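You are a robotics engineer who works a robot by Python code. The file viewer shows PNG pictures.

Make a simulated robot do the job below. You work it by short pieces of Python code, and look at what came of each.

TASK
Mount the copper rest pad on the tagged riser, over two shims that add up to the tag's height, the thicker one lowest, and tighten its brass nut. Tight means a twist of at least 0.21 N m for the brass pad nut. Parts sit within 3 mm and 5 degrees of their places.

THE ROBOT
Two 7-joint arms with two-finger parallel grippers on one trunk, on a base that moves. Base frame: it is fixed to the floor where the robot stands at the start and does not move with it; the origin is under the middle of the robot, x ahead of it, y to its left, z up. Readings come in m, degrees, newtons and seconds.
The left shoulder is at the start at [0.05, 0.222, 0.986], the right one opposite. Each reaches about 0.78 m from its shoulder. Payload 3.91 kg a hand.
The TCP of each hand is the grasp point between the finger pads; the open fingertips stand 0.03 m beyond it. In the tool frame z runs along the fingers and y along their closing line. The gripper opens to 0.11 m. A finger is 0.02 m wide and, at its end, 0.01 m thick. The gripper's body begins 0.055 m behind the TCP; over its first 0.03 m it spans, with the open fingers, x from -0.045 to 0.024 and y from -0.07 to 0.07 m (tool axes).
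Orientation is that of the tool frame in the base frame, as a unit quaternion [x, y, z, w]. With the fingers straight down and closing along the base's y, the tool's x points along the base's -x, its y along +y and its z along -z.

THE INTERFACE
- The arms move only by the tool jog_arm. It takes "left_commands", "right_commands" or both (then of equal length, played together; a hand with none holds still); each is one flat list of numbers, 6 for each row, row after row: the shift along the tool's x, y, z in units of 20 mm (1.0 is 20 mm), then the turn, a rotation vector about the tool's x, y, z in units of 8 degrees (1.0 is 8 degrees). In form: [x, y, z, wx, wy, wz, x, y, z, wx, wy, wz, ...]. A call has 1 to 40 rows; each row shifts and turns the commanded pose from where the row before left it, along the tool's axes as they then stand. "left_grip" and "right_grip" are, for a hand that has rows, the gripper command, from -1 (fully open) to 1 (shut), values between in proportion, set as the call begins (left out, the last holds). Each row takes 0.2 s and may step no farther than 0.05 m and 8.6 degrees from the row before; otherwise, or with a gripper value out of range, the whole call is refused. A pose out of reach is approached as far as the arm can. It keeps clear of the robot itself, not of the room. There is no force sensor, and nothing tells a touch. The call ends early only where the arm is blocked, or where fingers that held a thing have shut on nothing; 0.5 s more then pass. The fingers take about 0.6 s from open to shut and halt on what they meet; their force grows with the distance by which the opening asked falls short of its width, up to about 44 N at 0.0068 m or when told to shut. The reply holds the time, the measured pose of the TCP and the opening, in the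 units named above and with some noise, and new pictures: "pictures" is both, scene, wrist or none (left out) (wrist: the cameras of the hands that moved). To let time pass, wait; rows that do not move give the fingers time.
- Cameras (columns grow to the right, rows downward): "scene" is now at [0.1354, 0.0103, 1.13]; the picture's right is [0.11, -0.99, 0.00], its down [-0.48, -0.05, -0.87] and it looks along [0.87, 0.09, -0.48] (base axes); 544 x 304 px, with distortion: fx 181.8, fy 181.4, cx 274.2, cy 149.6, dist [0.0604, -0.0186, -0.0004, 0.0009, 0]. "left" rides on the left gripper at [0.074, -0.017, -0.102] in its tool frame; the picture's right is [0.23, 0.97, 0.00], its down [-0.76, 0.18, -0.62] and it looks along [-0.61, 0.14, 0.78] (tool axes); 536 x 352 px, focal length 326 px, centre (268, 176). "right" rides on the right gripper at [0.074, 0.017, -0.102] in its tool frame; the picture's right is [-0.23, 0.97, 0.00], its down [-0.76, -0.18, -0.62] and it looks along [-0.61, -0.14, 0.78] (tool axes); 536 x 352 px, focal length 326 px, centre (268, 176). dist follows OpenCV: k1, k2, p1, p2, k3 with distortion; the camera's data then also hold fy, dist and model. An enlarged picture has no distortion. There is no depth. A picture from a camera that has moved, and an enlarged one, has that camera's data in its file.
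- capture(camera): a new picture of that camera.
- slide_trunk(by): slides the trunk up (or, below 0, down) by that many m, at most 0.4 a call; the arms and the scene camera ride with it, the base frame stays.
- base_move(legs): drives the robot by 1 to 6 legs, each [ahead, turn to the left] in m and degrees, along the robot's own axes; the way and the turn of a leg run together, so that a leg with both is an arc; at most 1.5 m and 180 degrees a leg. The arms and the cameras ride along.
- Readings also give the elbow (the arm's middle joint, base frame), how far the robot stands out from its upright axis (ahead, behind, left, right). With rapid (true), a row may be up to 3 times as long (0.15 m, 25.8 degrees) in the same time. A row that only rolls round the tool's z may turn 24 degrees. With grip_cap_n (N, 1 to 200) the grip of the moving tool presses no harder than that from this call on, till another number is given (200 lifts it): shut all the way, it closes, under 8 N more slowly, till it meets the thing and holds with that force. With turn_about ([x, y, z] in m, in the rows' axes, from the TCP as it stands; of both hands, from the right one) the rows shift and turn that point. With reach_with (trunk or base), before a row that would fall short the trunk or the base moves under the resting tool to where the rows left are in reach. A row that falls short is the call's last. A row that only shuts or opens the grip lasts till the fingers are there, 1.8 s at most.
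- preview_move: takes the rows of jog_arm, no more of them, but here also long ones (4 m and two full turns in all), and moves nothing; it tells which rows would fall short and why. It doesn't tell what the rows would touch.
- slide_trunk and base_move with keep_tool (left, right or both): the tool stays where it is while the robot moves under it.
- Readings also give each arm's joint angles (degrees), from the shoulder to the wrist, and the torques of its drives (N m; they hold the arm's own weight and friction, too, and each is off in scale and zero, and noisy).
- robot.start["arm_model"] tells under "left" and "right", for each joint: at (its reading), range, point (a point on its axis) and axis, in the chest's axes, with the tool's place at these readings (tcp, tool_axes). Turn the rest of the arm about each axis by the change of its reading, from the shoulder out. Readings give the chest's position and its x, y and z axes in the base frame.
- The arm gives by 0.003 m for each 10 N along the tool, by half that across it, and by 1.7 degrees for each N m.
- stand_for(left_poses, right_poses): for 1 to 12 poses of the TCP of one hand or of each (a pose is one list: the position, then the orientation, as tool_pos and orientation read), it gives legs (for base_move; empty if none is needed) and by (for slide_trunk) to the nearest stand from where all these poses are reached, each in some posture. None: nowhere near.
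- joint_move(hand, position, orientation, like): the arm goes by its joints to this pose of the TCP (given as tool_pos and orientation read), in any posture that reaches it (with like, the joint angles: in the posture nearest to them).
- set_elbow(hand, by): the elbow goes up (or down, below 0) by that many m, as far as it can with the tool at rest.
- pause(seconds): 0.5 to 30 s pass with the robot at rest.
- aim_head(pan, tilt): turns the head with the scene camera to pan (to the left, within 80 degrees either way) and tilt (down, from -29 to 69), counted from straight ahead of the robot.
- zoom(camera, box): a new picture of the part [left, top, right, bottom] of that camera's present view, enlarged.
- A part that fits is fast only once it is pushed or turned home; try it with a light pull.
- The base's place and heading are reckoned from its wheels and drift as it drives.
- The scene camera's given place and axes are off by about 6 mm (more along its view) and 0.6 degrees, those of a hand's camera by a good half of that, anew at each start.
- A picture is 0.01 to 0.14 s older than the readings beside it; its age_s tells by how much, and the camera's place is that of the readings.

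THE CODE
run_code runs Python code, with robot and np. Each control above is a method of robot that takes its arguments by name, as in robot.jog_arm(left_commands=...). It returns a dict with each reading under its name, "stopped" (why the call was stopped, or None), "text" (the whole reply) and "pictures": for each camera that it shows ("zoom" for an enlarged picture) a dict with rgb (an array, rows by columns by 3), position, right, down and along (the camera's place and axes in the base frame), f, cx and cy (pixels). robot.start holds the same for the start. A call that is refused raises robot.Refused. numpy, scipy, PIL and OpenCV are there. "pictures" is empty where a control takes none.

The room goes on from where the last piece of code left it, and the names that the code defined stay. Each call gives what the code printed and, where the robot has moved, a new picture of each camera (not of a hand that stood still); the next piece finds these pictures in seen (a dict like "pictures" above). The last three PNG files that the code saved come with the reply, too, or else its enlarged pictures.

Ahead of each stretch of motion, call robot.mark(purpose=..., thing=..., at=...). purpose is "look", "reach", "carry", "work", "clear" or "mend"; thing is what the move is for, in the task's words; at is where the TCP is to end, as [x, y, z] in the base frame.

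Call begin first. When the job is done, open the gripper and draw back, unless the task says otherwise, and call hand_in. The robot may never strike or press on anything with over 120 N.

Request:
begin()

```text
The code runs in /workdir/runs/start0.
t: 0.0
left_tool_pos: [0.3707, 0.1609, 1.1319]
left_orientation: [-0.001, 1.0, 0.0, 0.0]
left_width: 0.1099
left_joint angles: [140.5, 32.6, -96.5, 82.3, -48.6, 115.2, -123.1]
left_joint torques: [8.81, -0.57, 5.56, -2.24, 0.04, 0.04, -0.12]
left_elbow: [0.217, 0.3655, 1.185]
right_tool_pos: [0.3293, -0.0872, 1.1647]
right_orientation: [0.0, 1.0, 0.001, 0.0]
right_width: 0.1099
right_joint angles: [145.5, 21.5, -94.2, 77.1, -40.4, 115.2, -114.7]
right_joint torques: [8.23, 0.18, 3.39, -3.57, -0.05, 0.03, 0.02]
right_elbow: [0.2133, -0.3092, 1.2193]
trunk travel left (down, up): [-0.228, 0.254]
robot x, y, heading: [-0.0039, 0.0003, -0.0]
stands out: [0.417, 0.293, 0.432, 0.377]
chest position: [-0.0002, -0.0003, 0.9849]
chest axes: [[1.0, 0.0, 0.0], [0.0, 1.0, 0.0], [0.0, 0.0, 1.0]]
head pan, tilt: [6.2, 29.0]
at 0 s; pictures: scene, right, left
```

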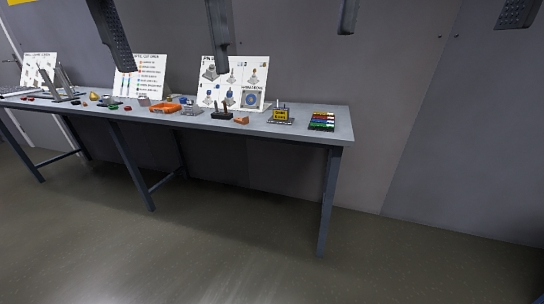

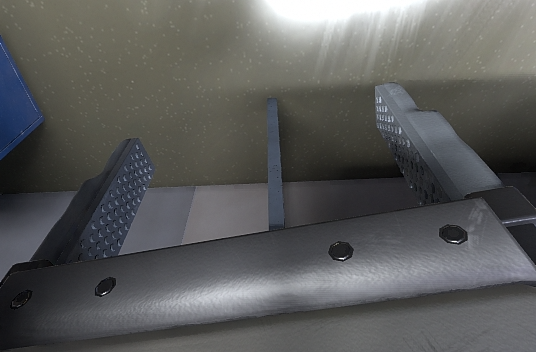

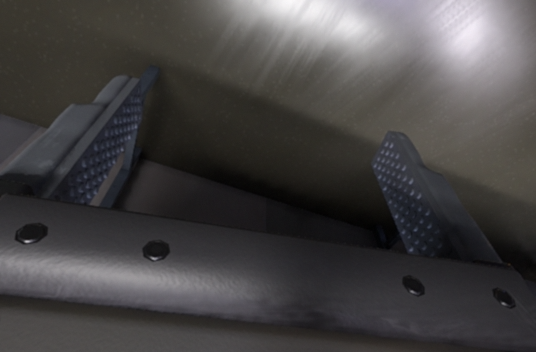

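```python
from PIL import Image
print(robot.start.keys())
s=robot.start['pictures']['scene']
print({k:v for k,v in s.items() if k!='rgb'})
def save(p,name,scale=1):
    im=Image.fromarray(p['rgb'] if isinstance(p,dict) else p)
    if scale!=1: im=im.resize((int(im.width*scale),int(im.height*scale)),Image.LANCZOS)
    im.save(name)
z1=robot.zoom(camera='scene',box=[250,85,350,145])['pictures']['zoom']
z2=robot.zoom(camera='scene',box=[170,80,270,140])['pictures']['zoom']
z3=robot.zoom(camera='scene',box=[185,50,285,115])['pictures']['zoom']
print({k:v for k,v in z1.items() if k!='rgb'}, z1['rgb'].shape)
print(robot.start['arm_model'])
```

```text
dict_keys(['stopped', 'text', 't', 'left_tool_pos', 'left_orientation', 'left_width', 'left_joint angles', 'left_joint torques', 'left_elbow', 'right_tool_pos', 'right_orientation', 'right_width', 'right_joint angles', 'right_joint torques', 'right_elbow', 'trunk travel left (down, up)', 'robot x, y, heading', 'stands out', 'chest position', 'chest axes', 'head pan, tilt', 'pictures', 'arm_model'])
{'position': array([0.1354, 0.0103, 1.13  ]), 'right': array([ 0.1078, -0.9942,  0.    ]), 'down': array([-0.4817, -0.0522, -0.8748]), 'along': array([ 0.8697,  0.0943, -0.4845]), 'f': 181.8, 'cx': 274.2, 'cy': 149.6, 'fy': 181.4, 'dist': array([ 0.0604, -0.0186, -0.0004,  0.0009,  0.    ]), 'model': 'radial', 'age_s': 0.126}
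{'position': array([0.1354, 0.0103, 1.13  ]), 'right': array([ 0.1078, -0.9942,  0.    ]), 'down': array([-0.4817, -0.0522, -0.8748]), 'along': array([ 0.8697,  0.0943, -0.4845]), 'f': 935.4, 'cx': 141.2, 'cy': 330.4, 'age_s': 0.126} (307, 544, 3)
{'left': {'at': [140.5, 32.57, -96.48, 82.25, -48.62, 115.16, -123.12], 'range': [[-66.0, 170.0], [-23.0, 147.0], [-147.0, 147.0], [2.0, 144.0], [-164.0, 164.0], [-115.0, 115.0], [-172.0, 172.0]], 'point': [[0.05, 0.1578, 0.0], [0.05, 0.2222, 0.0], [0.0979, 0.2703, 0.0581], [0.2181, 0.3657, 0.2004], [0.2732, 0.3088, 0.2515], [0.3703, 0.1605, 0.3349], [0.3703, 0.1605, 0.2799]], 'axis': [[0.0, -1.0, 0.0], [-0.7717, 0.0, 0.636], [-0.536, -0.5383, -0.6503], [0.7281, 0.0951, -0.6788], [-0.4956, 0.7572, -0.4255], [0.8366, 0.5478, 0.0003], [-0.0005, 0.0001, 1.0]], 'slides': [False, False, False, False, False, False, False], 'tcp': [0.3704, 0.1605, 0.1449], 'tool_axes': [[-1.0, -0.0017, -0.0005], [-0.0017, 1.0, -0.0001], [0.0005, -0.0001, -1.0]]}, 'right': {'at': [145.55, 21.55, -94.19, 77.1, -40.36, 115.16, -114.72], 'range': [[-66.0, 170.0], [-23.0, 147.0], [-147.0, 147.0], [2.0, 144.0], [-164.0, 164.0], [-115.0, 115.0], [-172.0, 172.0]], 'point': [[0.05, -0.1578, 0.0], [0.05, -0.2222, 0.0], [0.097, -0.255, 0.0685], [0.2119, -0.313, 0.2335], [0.2559, -0.2485, 0.2864], [0.3299, -0.0875, 0.3698], [0.3299, -0.0875, 0.3148]], 'axis': [[0.0, -1.0, 0.0], [0.8246, 0.0, -0.5658], [0.5262, -0.3673, 0.7669], [-0.8072, 0.0679, 0.5864], [0.3782, 0.8222, 0.4254], [-0.9086, 0.4177, 0.0004], [-0.0003, 0.0004, -1.0]], 'slides': [False, False, False, False, False, False, False], 'tcp': [0.3299, -0.0874, 0.1798], 'tool_axes': [[-1.0, -0.0005, 0.0003], [-0.0005, 1.0, 0.0004], [-0.0003, 0.0004, -1.0]]}}
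at 0 s; pictures: 002_zoom.png, 003_zoom.png, 004_zoom.png
```

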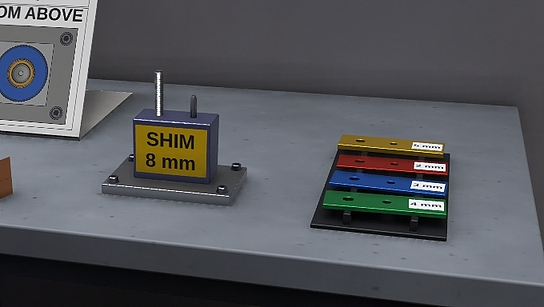

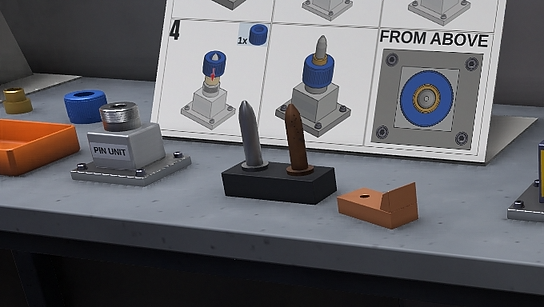

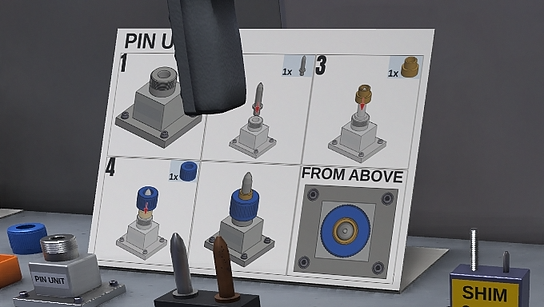

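```python
z1=robot.zoom(camera='scene',box=[298,105,346,135])['pictures']['zoom']
z2=robot.zoom(camera='scene',box=[80,75,190,130])['pictures']['zoom']
z3=robot.zoom(camera='scene',box=[0,50,110,120])['pictures']['zoom']
```

```text
at 0 s; pictures: 005_zoom.png, 006_zoom.png, 007_zoom.png
```

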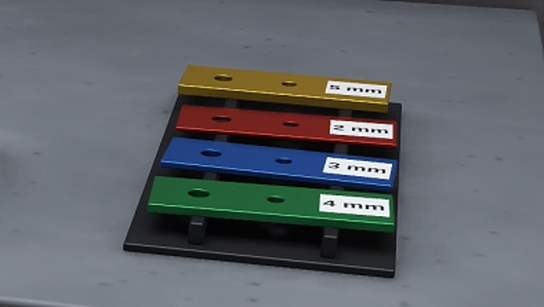

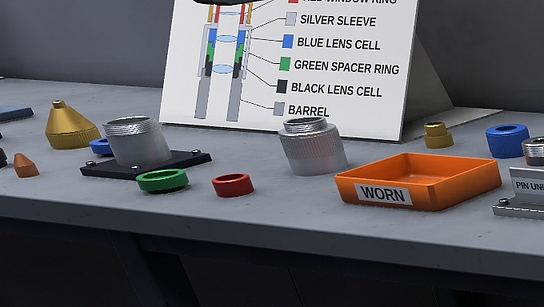

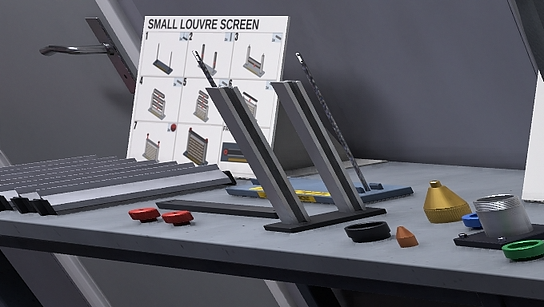

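```python
z1=robot.zoom(camera='scene',box=[222,103,272,133])['pictures']['zoom']
z2=robot.zoom(camera='scene',box=[256,96,308,128])['pictures']['zoom']
z3=robot.zoom(camera='scene',box=[150,88,220,128])['pictures']['zoom']
```

```text
at 0 s; pictures: 008_zoom.png, 009_zoom.png, 010_zoom.png
```

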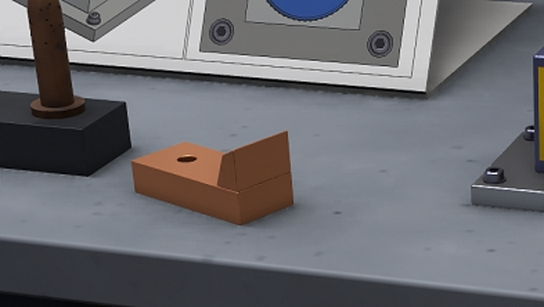

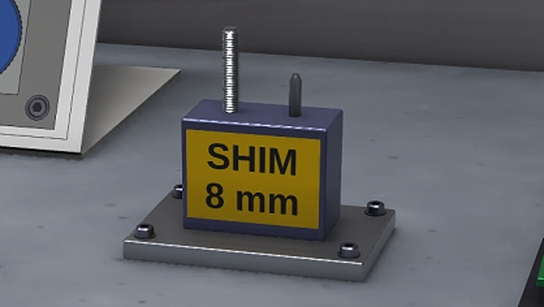

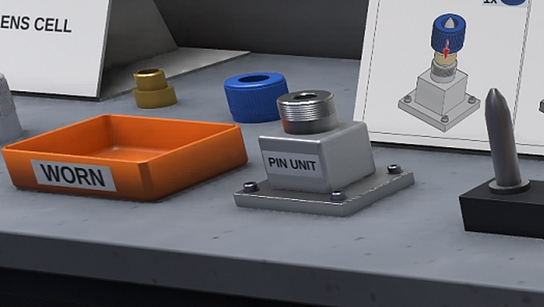

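```python
import cv2
from scipy.spatial.transform import Rotation as Rot
np.set_printoptions(precision=4,suppress=True,linewidth=150)
def ray(p,u,v):
    if 'dist' in p and p['dist'] is not None:
        K=np.array([[p['f'],0,p['cx']],[0,p.get('fy',p['f']),p['cy']],[0,0,1]])
        x,y=cv2.undistortPoints(np.array([[[u,v]]],float),K,np.array(p['dist']))[0,0]
    else:
        x=(u-p['cx'])/p['f']; y=(v-p['cy'])/p.get('fy',p['f'])
    d=x*np.array(p['right'])+y*np.array(p['down'])+np.array(p['along'])
    return np.array(p['position']),d/np.linalg.norm(d)
def onz(p,u,v,z):
    o,d=ray(p,u,v); return o+d*(z-o[2])/d[2]
def proj(p,X):
    X=np.atleast_2d(X)-np.array(p['position'])
    c=np.stack([X@np.array(p['right']),X@np.array(p['down']),X@np.array(p['along'])],1)
    if 'dist' in p and p['dist'] is not None:
        K=np.array([[p['f'],0,p['cx']],[0,p.get('fy',p['f']),p['cy']],[0,0,1]])
        return cv2.projectPoints(c,np.zeros(3),np.zeros(3),K,np.array(p['dist']))[0][:,0]
    return np.stack([c[:,0]/c[:,2]*p['f']+p['cx'],c[:,1]/c[:,2]*p['f']+p['cy']],1)
def tri(rays):
    A=np.zeros((3,3));b=np.zeros(3)
    for o,d in rays:
        M=np.eye(3)-np.outer(d,d);A+=M;b+=M@o
    X=np.linalg.solve(A,b)
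    return X,[np.linalg.norm(np.cross(X-o,d)) for o,d in rays]
s0=robot.start['pictures']['scene']
Z0_pad,Z0_riser=z1,z2
zl=robot.zoom(camera='scene',box=[220,130,440,265])['pictures']['zoom']
zt=robot.zoom(camera='scene',box=[260,90,370,155])['pictures']['zoom']
save(s0,'s0.png',2.5)
save(zl,'zl.png',2);save(zt,'zt.png',2)
```

```text
at 0 s; pictures: s0.png, zl.png, zt.png
```

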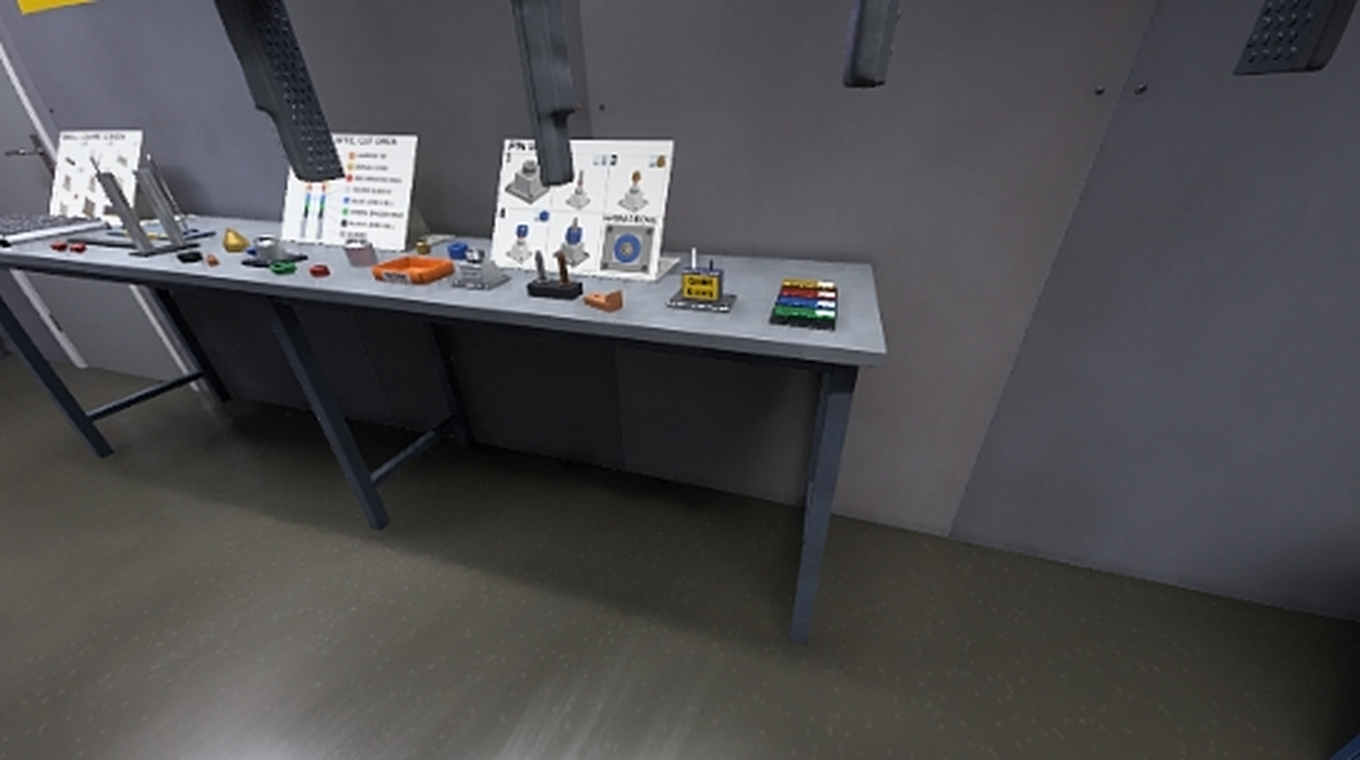

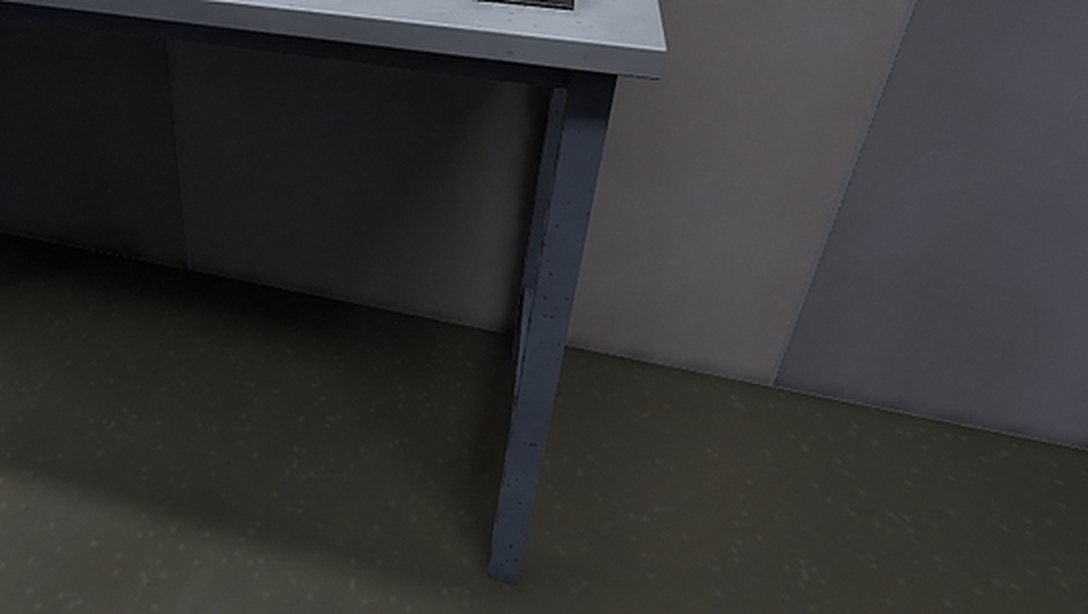

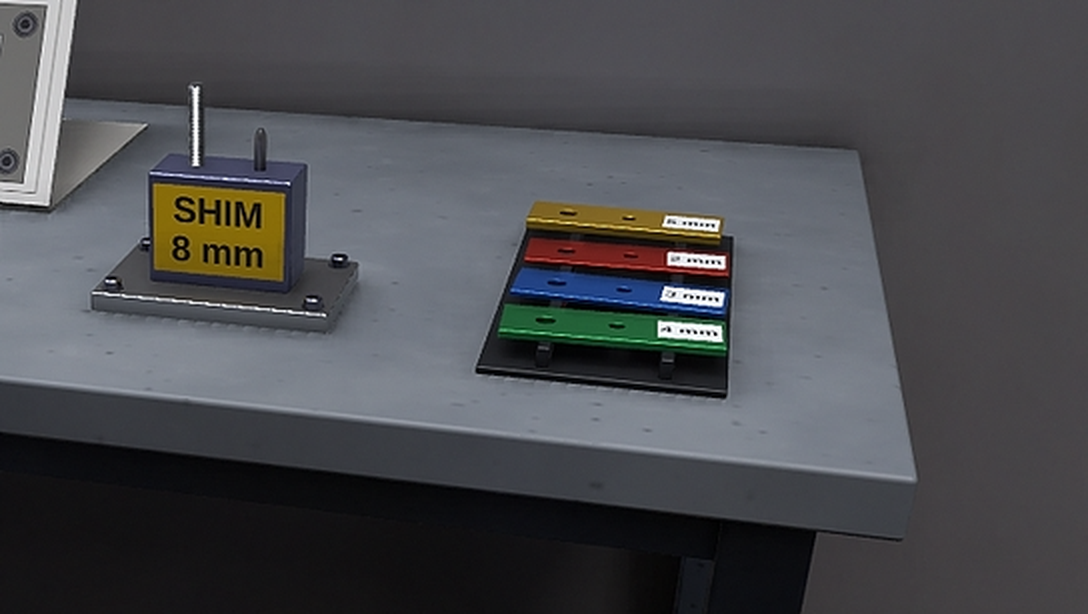

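```python
foot=onz(zl,517/2,585/2,0);print('foot',foot, onz(zl,489/2,578/2,0))
f2=onz(s0,380/2.5,530/2.5,0);f3=onz(s0,106/2.5,458/2.5,0);print(f2,f3)
w1=onz(zl,0,233/2,0);w2=onz(zl,1087/2,449/2,0);print('wall',w1,w2,np.degrees(np.arctan2(*(w1-w2)[[1,0]])))
o,d=ray(zl,617/2,76/2); t=np.linalg.norm((foot-o)[:2])/np.linalg.norm(d[:2]);print('legtop',o+d*t)
for H in (0.74,0.76,0.78):
    c=onz(zt,916/2,480/2,H);e=onz(zt,0,380/2,H);b=onz(zt,858/2,150/2,H)
    print(H,'corner',c,'edge',e,'back',b,np.degrees(np.arctan2(*(e-c)[[1,0]])))
    print(' riser',onz(zt,92/2,308/2,H),onz(zt,328/2,332/2,H),' rack',onz(zt,476/2,373/2,H),onz(zt,727/2,398/2,H),' pad',onz(Z0_pad,135,192,H),onz(Z0_pad,241,224,H),onz(Z0_pad,293,206,H))
```

```text
foot [ 0.8315 -0.2093  0.    ] [ 0.8371 -0.1728  0.    ]
[1.0611 1.0686 0.    ] [1.2881 2.302  0.    ]
wall [1.4747 0.792  0.    ] [ 1.1448 -1.1211  0.    ] 80.21718643375841
legtop [ 0.8335 -0.2028  0.773 ]
0.74 corner [ 0.9634 -0.2863  0.74  ] edge [1.0413 0.2034 0.74  ] back [ 1.5917 -0.405   0.74  ] 80.95873160175839
 riser [1.1627 0.1675 0.74  ] [1.1373 0.0173 0.74  ]  rack [ 1.0814 -0.07    0.74  ] [ 1.06   -0.2088  0.74  ]  pad [1.1578 0.3698 0.74  ] [1.1135 0.2938 0.74  ] [1.145  0.2708 0.74  ]
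0.76 corner [ 0.921  -0.2711  0.76  ] edge [0.9949 0.1935 0.76  ] back [ 1.5171 -0.3837  0.76  ] 80.95873160175839
 riser [1.11   0.1594 0.76  ] [1.0859 0.0169 0.76  ]  rack [ 1.0329 -0.0658  0.76  ] [ 1.0126 -0.1975  0.76  ]  pad [1.1053 0.3513 0.76  ] [1.0634 0.2793 0.76  ] [1.0932 0.2575 0.76  ]
0.78 corner [ 0.8785 -0.2559  0.78  ] edge [0.9484 0.1836 0.78  ] back [ 1.4424 -0.3624  0.78  ] 80.95873160175839
 riser [1.0573 0.1514 0.78  ] [1.0345 0.0166 0.78  ]  rack [ 0.9844 -0.0617  0.78  ] [ 0.9652 -0.1863  0.78  ]  pad [1.0529 0.3329 0.78  ] [1.0132 0.2648 0.78  ] [1.0414 0.2441 0.78  ]
at 0 s; pictures: none, as the robot has not moved
```

```python
from scipy.optimize import least_squares
AM=robot.start['arm_model']
def fk(h,q):
    m=AM[h];R=np.eye(3);t=np.zeros(3);pts=[]
    for i in range(7):
        p=np.array(m['point'][i]);a=np.array(m['axis'][i]);a/=np.linalg.norm(a)
        pts.append(R@p+t)
        Ri=Rot.from_rotvec(a*np.radians(q[i]-m['at'][i])).as_matrix()
        t=R@(p-Ri@p)+t;R=R@Ri
    return R@np.array(m['tcp'])+t,R@np.array(m['tool_axes']).T,pts
def Rdown(yaw):
    return Rot.from_euler('z',yaw,degrees=True).as_matrix()@np.diag([-1.,1,-1])
def ik(h,p,R,q0=None):
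    rg=np.array(AM[h]['range']);mid=rg.mean(1);half=(rg[:,1]-rg[:,0])/2
    q0=np.clip(AM[h]['at'] if q0 is None else q0,rg[:,0]+1,rg[:,1]-1)
    def f(q):
        a,b,_=fk(h,q)
        return np.r_[(a-p)*100,Rot.from_matrix(b@R.T).as_rotvec()*30,0.1*((q-mid)/half)**3]
    r=least_squares(f,q0,bounds=(rg[:,0],rg[:,1]))
    return r.x,np.linalg.norm(r.fun[:6])
H=0.82
print('riser',onz(zt,92/2,308/2,H),onz(zt,328/2,332/2,H),' rack',onz(zt,476/2,373/2,H),onz(zt,727/2,398/2,H),onz(zt,733/2,240/2,H),' pad',onz(Z0_pad,135,192,H),onz(Z0_pad,241,224,H),onz(Z0_pad,293,206,H))
for dz in (0,0.1,0.2):
  for x in (0.45,0.52):
    for y in (-0.25,-0.08,0.08):
      for z in (0.86,0.98):
        q,e=ik('right',np.array([x,y,z-0.985-dz]),Rdown(-9))
        print(dz,x,y,z,q.round(0),round(e,3),(fk('right',q)[2][3]+[0,0,0.985+dz]).round(2))
```

```text
riser [0.952  0.1352 0.82  ] [0.9317 0.0158 0.82  ]  rack [ 0.8874 -0.0535  0.82  ] [ 0.8703 -0.1638  0.82  ] [ 1.0967 -0.206   0.82  ]  pad [0.948 0.296 0.82 ] [0.9129 0.2357 0.82  ] [0.9379 0.2174 0.82  ]
0 0.45 -0.25 0.86 [ 108.   52. -101.  100.  -79.   91. -124.] 0.0 [ 0.24 -0.45  1.04]
0 0.45 -0.25 0.98 [ 126.   47. -105.   90.  -66.  101. -129.] 0.0 [ 0.23 -0.43  1.11]
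0 0.45 -0.08 0.86 [ 109.   26. -102.   94.  -74.   85. -105.] 0.0 [ 0.31 -0.33  1.07]
0 0.45 -0.08 0.98 [ 124.   22. -103.   84.  -59.   94. -112.] 0.0 [ 0.29 -0.32  1.14]
0 0.45 0.08 0.86 [ 106.   -3.  -99.   69.  -72.   86. -101.] 0.0 [ 0.34 -0.18  1.06]
0 0.45 0.08 0.98 [ 120.   -7.  -99.   57.  -58.   96. -108.] 0.001 [ 0.31 -0.17  1.13]
0 0.52 -0.25 0.86 [ 105.   42. -102.   80.  -79.   91. -134.] 0.0 [ 0.28 -0.41  1.04]
0 0.52 -0.25 0.98 [ 121.   36. -106.   69.  -68.  101. -140.] 0.0 [ 0.27 -0.38  1.11]
0 0.52 -0.08 0.86 [ 105.   18. -102.   73.  -74.   88. -118.] 0.0 [ 0.33 -0.3   1.06]
0 0.52 -0.08 0.98 [ 119.   13. -104.   61.  -62.   98. -125.] 0.0 [ 0.31 -0.27  1.12]
0 0.52 0.08 0.86 [ 101.  -12.  -97.   41.  -76.   92. -118.] 0.001 [ 0.33 -0.14  1.04]
0 0.52 0.08 0.98 [ 112.  -23.  -90.   16.  -76.  106. -130.] 0.262 [ 0.3  -0.09  1.08]
0.1 0.45 -0.25 0.86 [  91.   53.  -98.  101.  -91.   83. -123.] 0.0 [ 0.24 -0.45  1.09]
0.1 0.45 -0.25 0.98 [ 111.   52. -102.   99.  -77.   93. -125.] 0.0 [ 0.24 -0.44  1.15]
0.1 0.45 -0.08 0.86 [  94.   26. -102.   95.  -87.   80. -103.] 0.0 [ 0.33 -0.34  1.1 ]
0.1 0.45 -0.08 0.98 [ 111.   25. -102.   93.  -71.   86. -106.] 0.0 [ 0.31 -0.33  1.18]
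0.1 0.45 0.08 0.86 [ 92.  -3. -99.  70. -85.  82. -98.] 0.0 [ 0.35 -0.19  1.09]
0.1 0.45 0.08 0.98 [ 108.   -4.  -99.   68.  -69.   88. -101.] 0.0 [ 0.33 -0.18  1.17]
0.1 0.52 -0.25 0.86 [  91.   43.  -98.   81.  -88.   83. -133.] 0.0 [ 0.28 -0.41  1.09]
0.1 0.52 -0.25 0.98 [ 108.   41. -103.   79.  -77.   92. -135.] 0.0 [ 0.28 -0.4   1.15]
0.1 0.52 -0.08 0.86 [  92.   19. -100.   74.  -85.   81. -117.] 0.0 [ 0.34 -0.3   1.09]
0.1 0.52 -0.08 0.98 [ 108.   18. -102.   72.  -72.   89. -119.] 0.0 [ 0.33 -0.29  1.17]
0.1 0.52 0.08 0.86 [  88.  -12.  -96.   43.  -87.   85. -116.] 0.001 [ 0.34 -0.14  1.07]
0.1 0.52 0.08 0.98 [ 103.  -13.  -97.   39.  -74.   94. -119.] 0.001 [ 0.33 -0.13  1.15]
0.2 0.45 -0.25 0.86 [  75.   50.  -96.   96. -101.   74. -124.] 0.0 [ 0.25 -0.44  1.13]
0.2 0.45 -0.25 0.98 [  95.   53.  -99.  102.  -88.   84. -123.] 0.0 [ 0.24 -0.45  1.2 ]
0.2 0.45 -0.08 0.86 [  79.   24. -101.   89. -100.   75. -104.] 0.0 [ 0.32 -0.33  1.13]
0.2 0.45 -0.08 0.98 [  97.   26. -102.   95.  -84.   81. -103.] 0.0 [ 0.32 -0.34  1.21]
0.2 0.45 0.08 0.86 [  77.   -5.  -99.   63.  -98.   77. -101.] 0.0 [ 0.34 -0.18  1.12]
0.2 0.45 0.08 0.98 [  95.   -3. -100.   70.  -82.   82.  -98.] 0.0 [ 0.35 -0.19  1.21]
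0.2 0.52 -0.25 0.86 [  77.   40.  -96.   75.  -96.   74. -135.] 0.0 [ 0.29 -0.4   1.13]
0.2 0.52 -0.25 0.98 [  94.   43.  -99.   81.  -86.   84. -133.] 0.0 [ 0.28 -0.41  1.2 ]
0.2 0.52 -0.08 0.86 [  79.   17.  -99.   67.  -96.   75. -119.] 0.0 [ 0.33 -0.29  1.13]
0.2 0.52 -0.08 0.98 [  95.   19. -101.   74.  -83.   82. -117.] 0.0 [ 0.34 -0.3   1.21]
0.2 0.52 0.08 0.86 [  75.  -16.  -94.   31.  -97.   78. -122.] 0.002 [ 0.32 -0.12  1.11]
0.2 0.52 0.08 0.98 [  91.  -12.  -96.   43.  -85.   86. -116.] 0.001 [ 0.34 -0.14  1.19]
at 0 s; pictures: none, as the robot has not moved
```

```python
robot.mark(purpose='reach',thing='shims and tagged riser on the bench',at=[0.88,0.10,1.16])
r=robot.base_move(legs=[[0.295,38],[0.295,-38]])
print(r['text'])
robot.mark(purpose='look',thing='riser, shims, pad and brass nut',at=list(r['right_tool_pos']))
r=robot.aim_head(pan=-16,tilt=41)
print(r['text'])
s1=r['pictures']['scene'];save(s1,'s1.png',2.5)
```

```text
t: 4.2
left_tool_pos: [0.9055, 0.3499, 1.13]
left_orientation: [-0.002, 1.0, 0.0, 0.0]
left_width: 0.1099
left_joint angles: [140.4, 32.6, -96.3, 82.2, -48.7, 115.2, -123.1]
left_joint torques: [8.62, -0.02, 5.36, -2.2, 0.01, 0.01, -0.15]
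left_elbow: [0.7537, 0.5568, 1.1863]
right_tool_pos: [0.8641, 0.102, 1.1654]
right_orientation: [-0.001, 1.0, 0.001, 0.0]
right_width: 0.1099
right_joint angles: [145.5, 21.5, -94.1, 77.1, -40.4, 115.2, -114.6]
right_joint torques: [7.9, -0.28, 3.44, -3.47, -0.05, -0.01, 0.04]
right_elbow: [0.7456, -0.126, 1.2224]
trunk travel left (down, up): [-0.228, 0.254]
robot x, y, heading: [0.5375, 0.1913, 0.2]
stands out: [0.418, 0.293, 0.432, 0.377]
chest position: [0.5354, 0.188, 0.9857]
chest axes: [[1.0, 0.0015, -0.0001], [-0.0015, 1.0, 0.0], [0.0001, 0.0, 1.0]]
head pan, tilt: [6.2, 29.0]
t: 5.5
left_tool_pos: [0.9054, 0.3487, 1.1311]
left_orientation: [-0.002, 1.0, 0.0, 0.0]
left_width: 0.1099
left_joint angles: [140.4, 32.6, -96.3, 82.2, -48.7, 115.2, -123.1]
left_joint torques: [9.03, -0.61, 5.44, -2.28, 0.04, 0.07, -0.11]
left_elbow: [0.7532, 0.5536, 1.1866]
right_tool_pos: [0.8645, 0.1021, 1.1653]
right_orientation: [-0.001, 1.0, 0.001, 0.0]
right_width: 0.1099
right_joint angles: [145.5, 21.5, -94.1, 77.1, -40.4, 115.2, -114.6]
right_joint torques: [8.32, 0.52, 3.44, -3.61, -0.04, 0.03, 0.01]
right_elbow: [0.7479, -0.1241, 1.2176]
trunk travel left (down, up): [-0.228, 0.254]
robot x, y, heading: [0.538, 0.1913, 0.2]
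stands out: [0.418, 0.293, 0.432, 0.377]
chest position: [0.5358, 0.1881, 0.9857]
chest axes: [[1.0, 0.0011, 0.0], [-0.0011, 1.0, 0.0], [0.0, 0.0, 1.0]]
head pan, tilt: [-15.9, 41.0]
at 6 s; pictures: scene, right, left, s1.png
```

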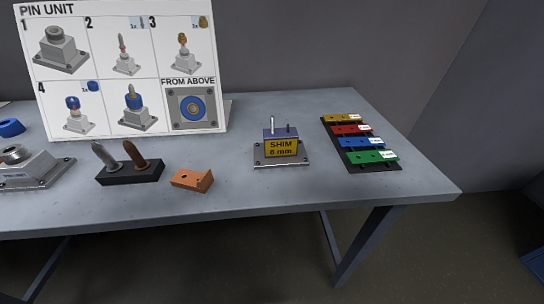

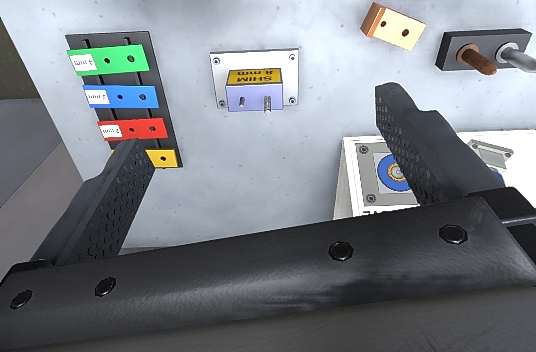

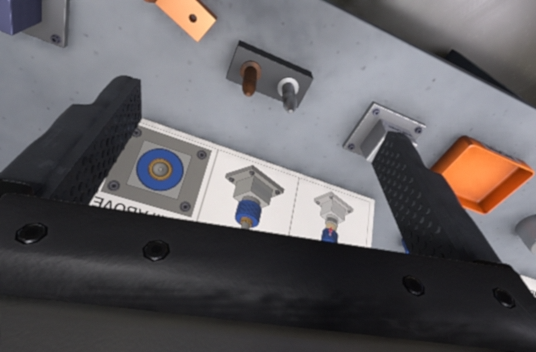

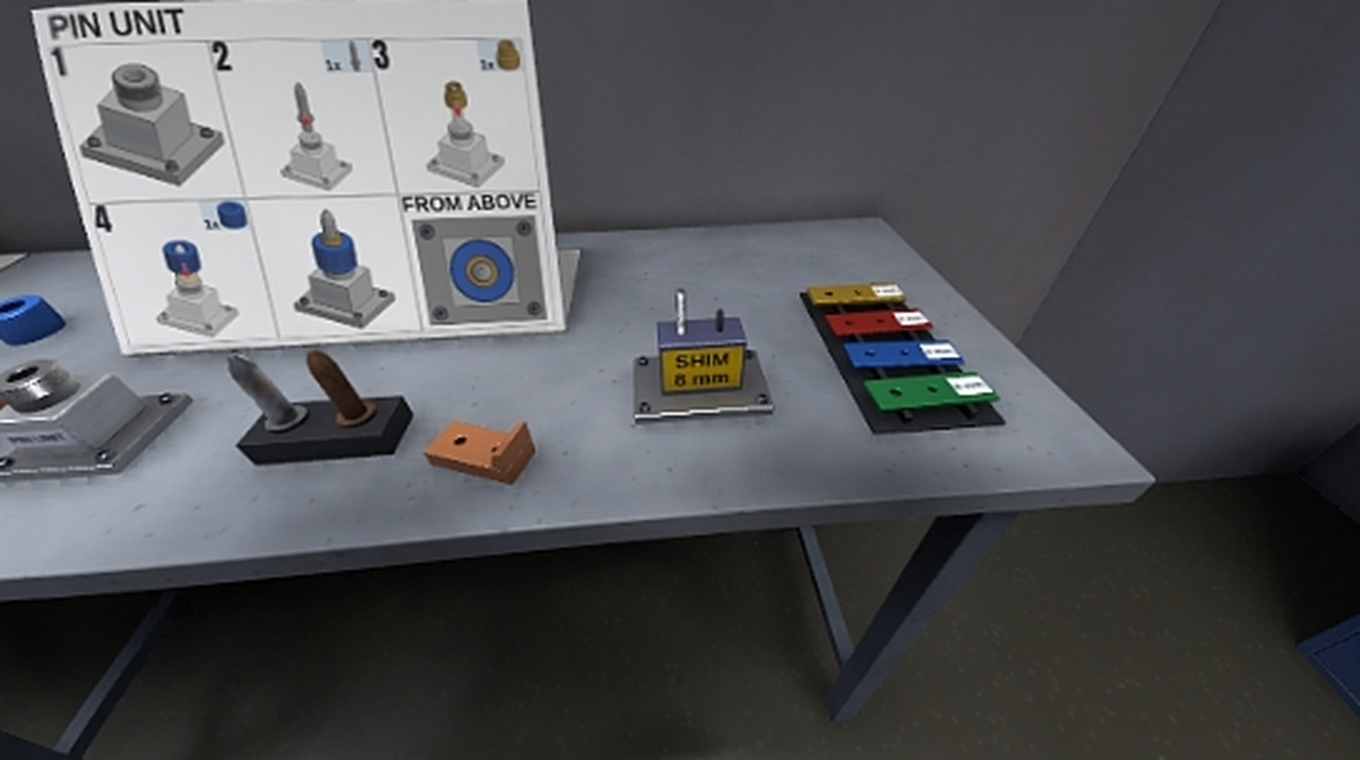

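```python
S1=dict(seen)
def zoom(cam,box):
    r=robot.zoom(camera=cam,box=[float(b) for b in box]);p=r['pictures']['zoom'];p['_r']={k:v for k,v in r.items() if k not in('pictures','text')};return p
a=zoom('scene',[150,5,230,80]);b=zoom('scene',[0,90,130,210]);c=zoom('left',[330,60,536,290])
print(a['_r'].keys(),a['rgb'].shape,b['rgb'].shape,c['rgb'].shape)
save(a,'a.png',2);save(b,'b.png',2);save(c,'c.png',2)
```

```text
dict_keys(['stopped', '4.23 times; it has an f, cx and cy of its own']) (307, 544, 3) (307, 544, 3) (352, 536, 3)
at 6 s; pictures: a.png, b.png, c.png
```

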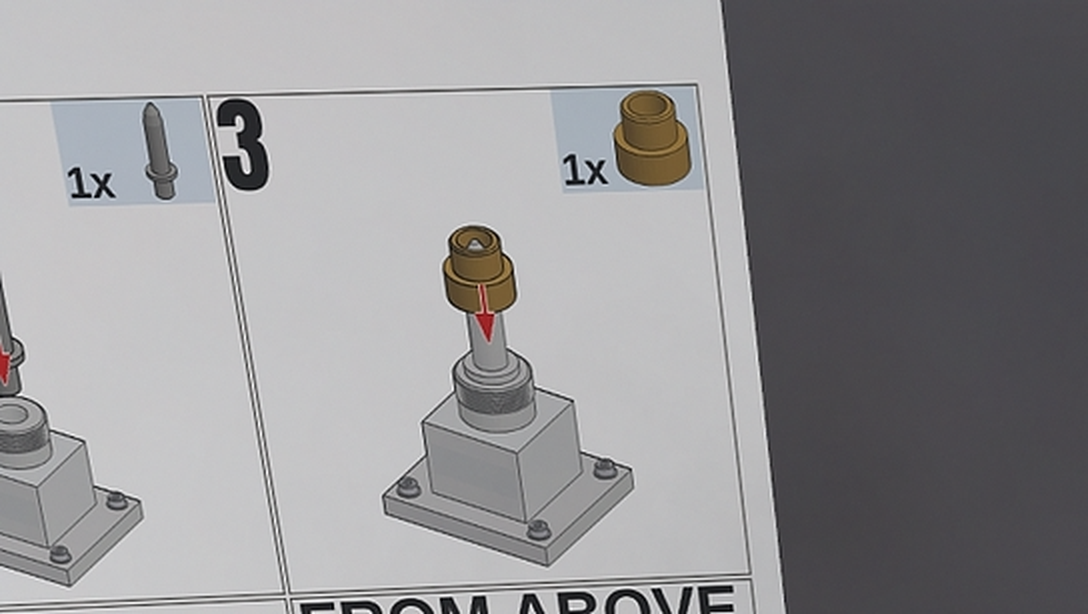

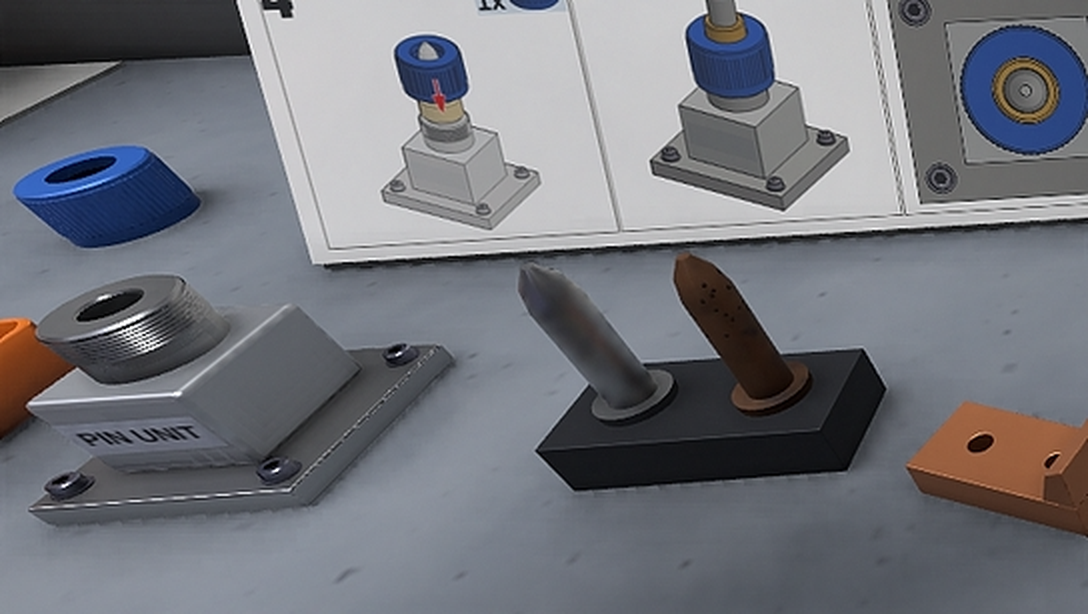

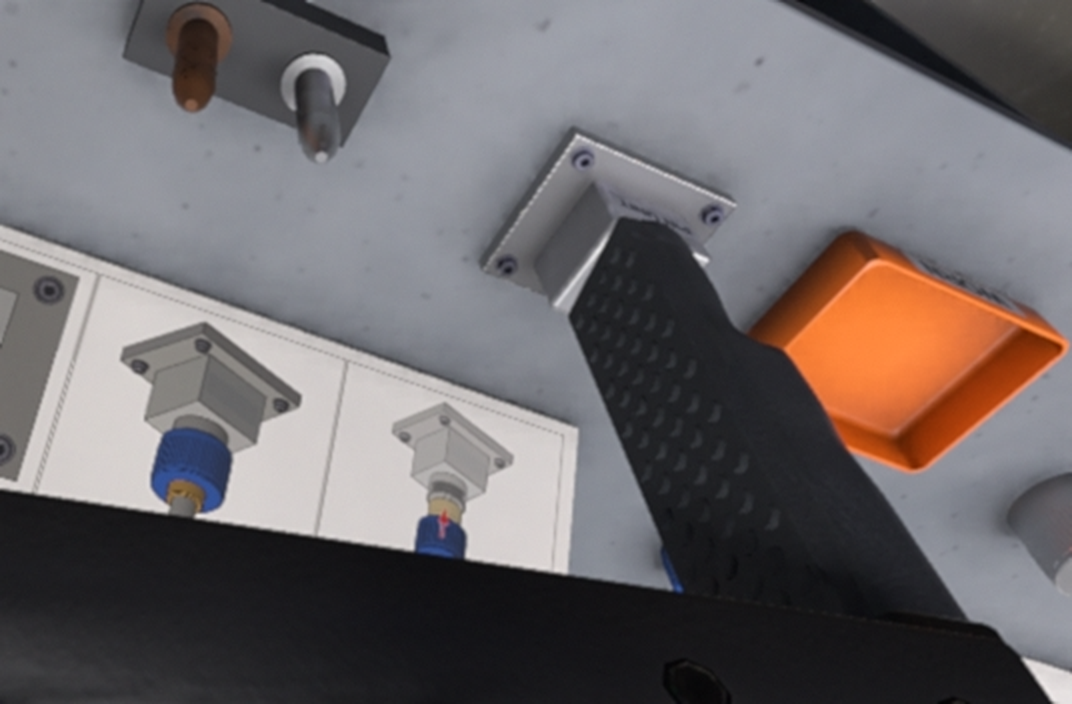

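```python
ZS1={}
ZS1['riser']=zoom('scene',[232,110,332,172]);ZS1['rack']=zoom('scene',[308,110,415,176]);ZS1['pad']=zoom('scene',[150,155,240,205])
ZR1={}
ZR1['riser']=zoom('right',[198,42,312,118]);ZR1['rack']=zoom('right',[20,25,240,172]);ZR1['pad']=zoom('right',[348,0,438,59])
robot.mark(purpose='look',thing='brass nut',at=list(r['right_tool_pos']))
r=robot.aim_head(pan=-80,tilt=25)
s2=r['pictures']['scene'];save(s2,'s2.png',2.5)
save(ZS1['riser'],'a.png',2);save(ZR1['riser'],'b.png',2)
```

```text
at 7 s; pictures: scene, s2.png, a.png, b.png
```

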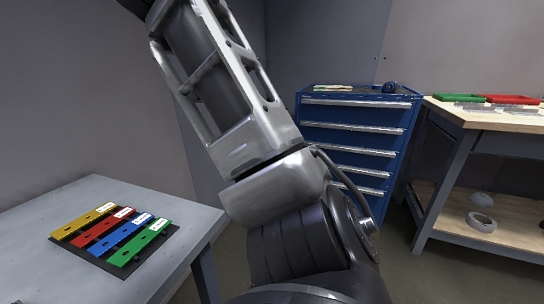

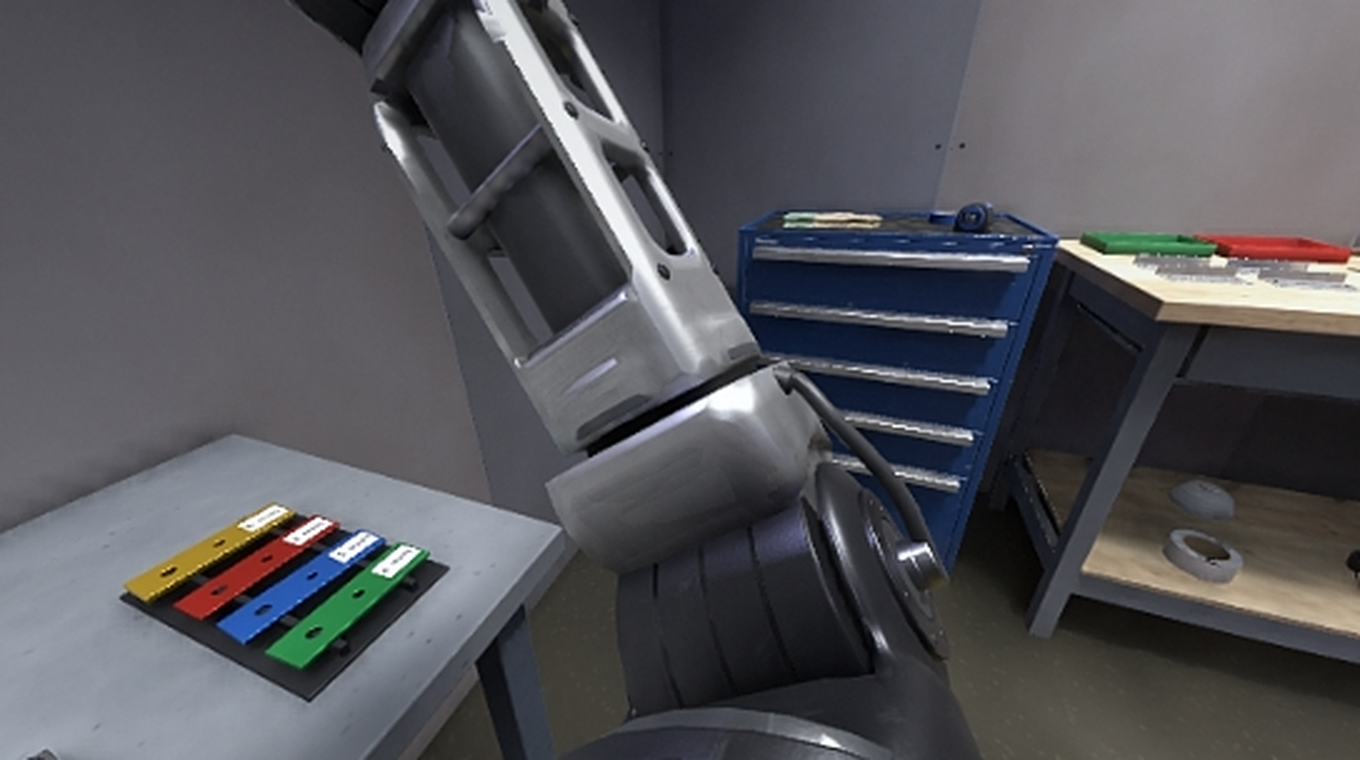

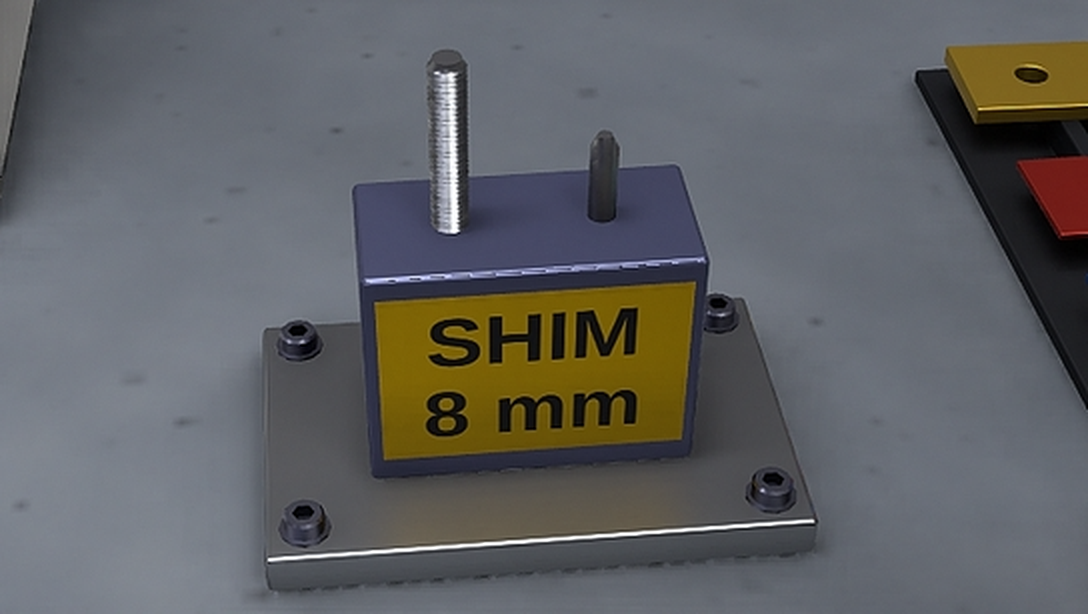

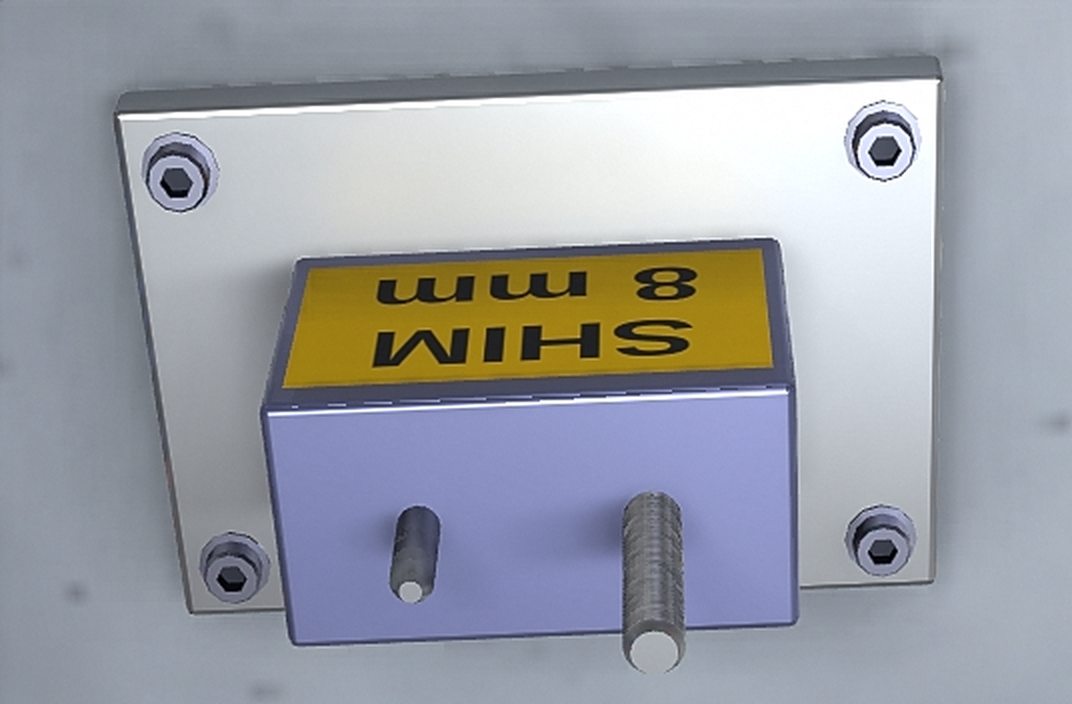

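```python
a=zoom('scene',[295,65,425,115]);b=zoom('scene',[420,75,544,135]);c=zoom('right',[100,150,400,270])
save(a,'a.png',2);save(b,'b.png',2);save(c,'c.png',2)
```

```text
at 7 s; pictures: a.png, b.png, c.png
```

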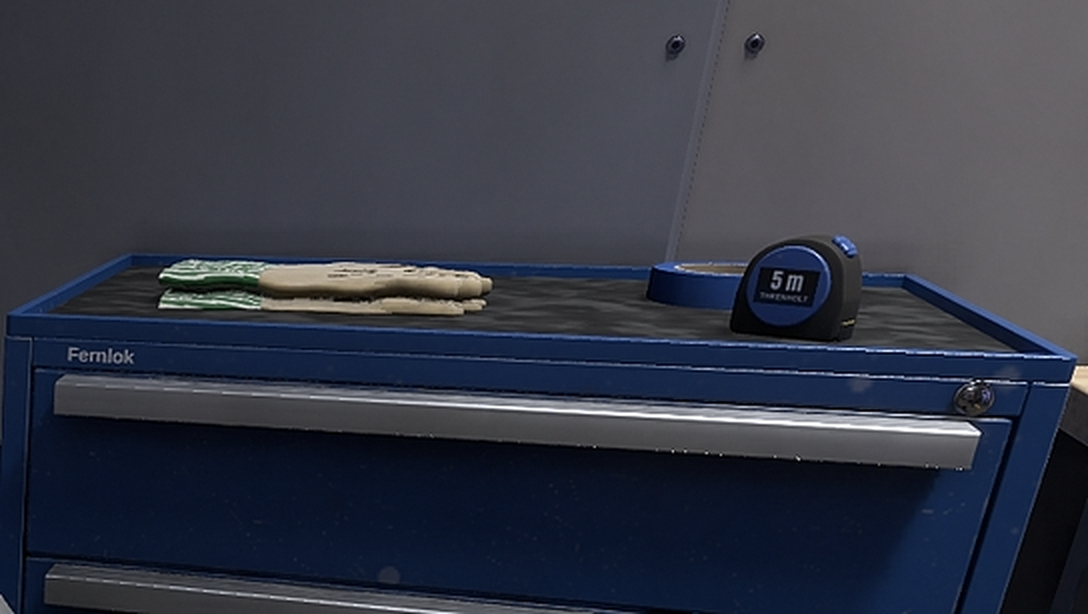

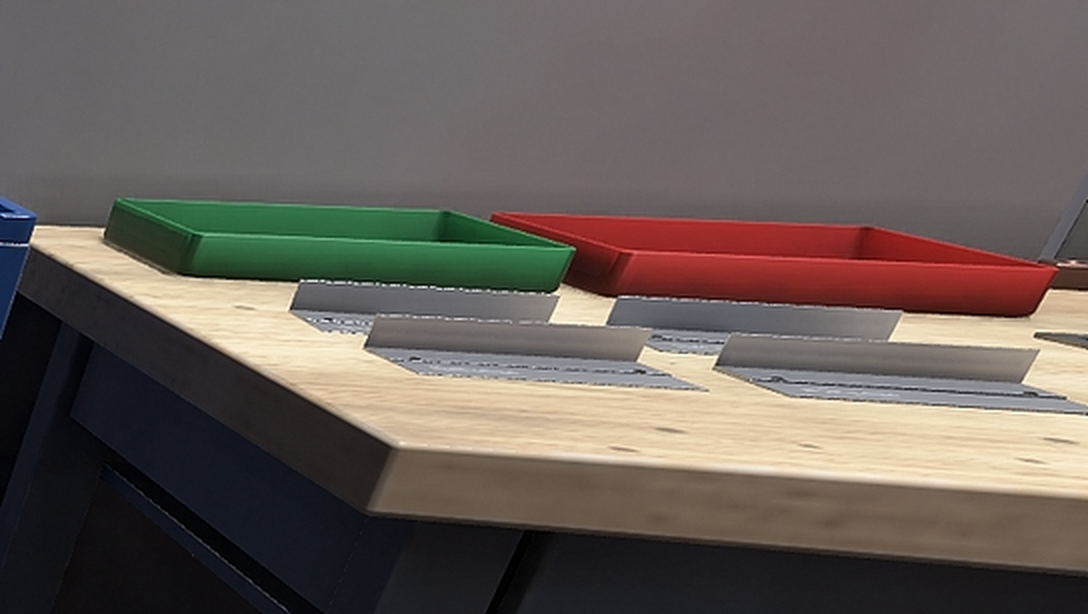

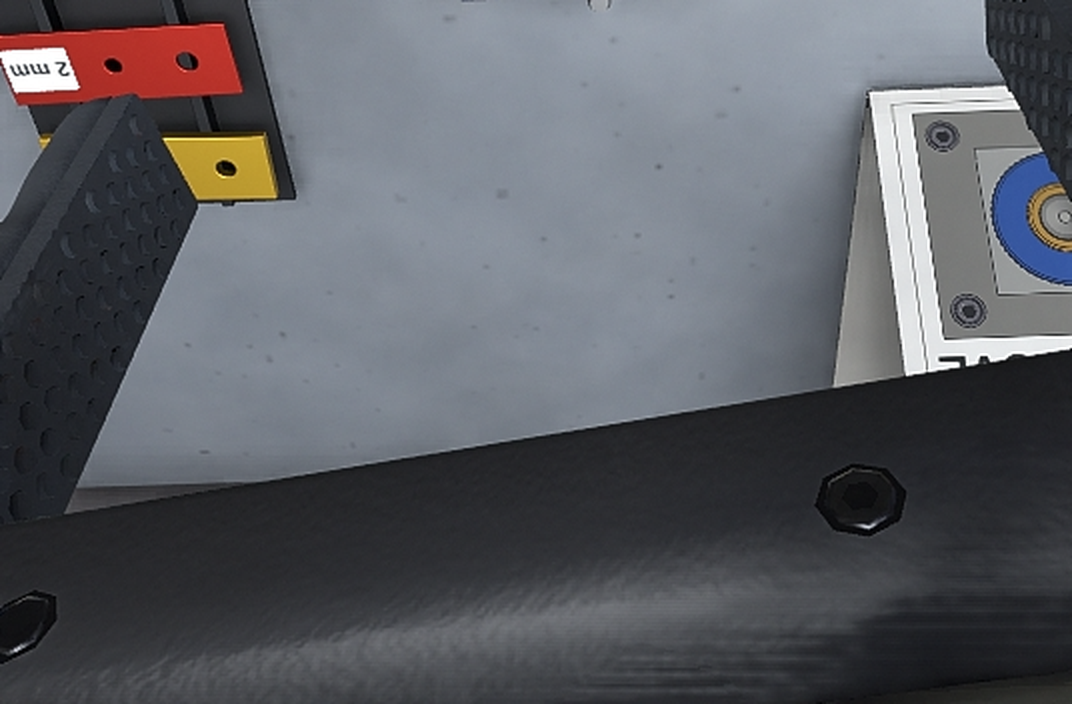

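```python
r=robot.aim_head(pan=62,tilt=22)
s3=r['pictures']['scene'];save(s3,'s3.png',2.5)
```

```text
at 10 s; pictures: scene, s3.png
```

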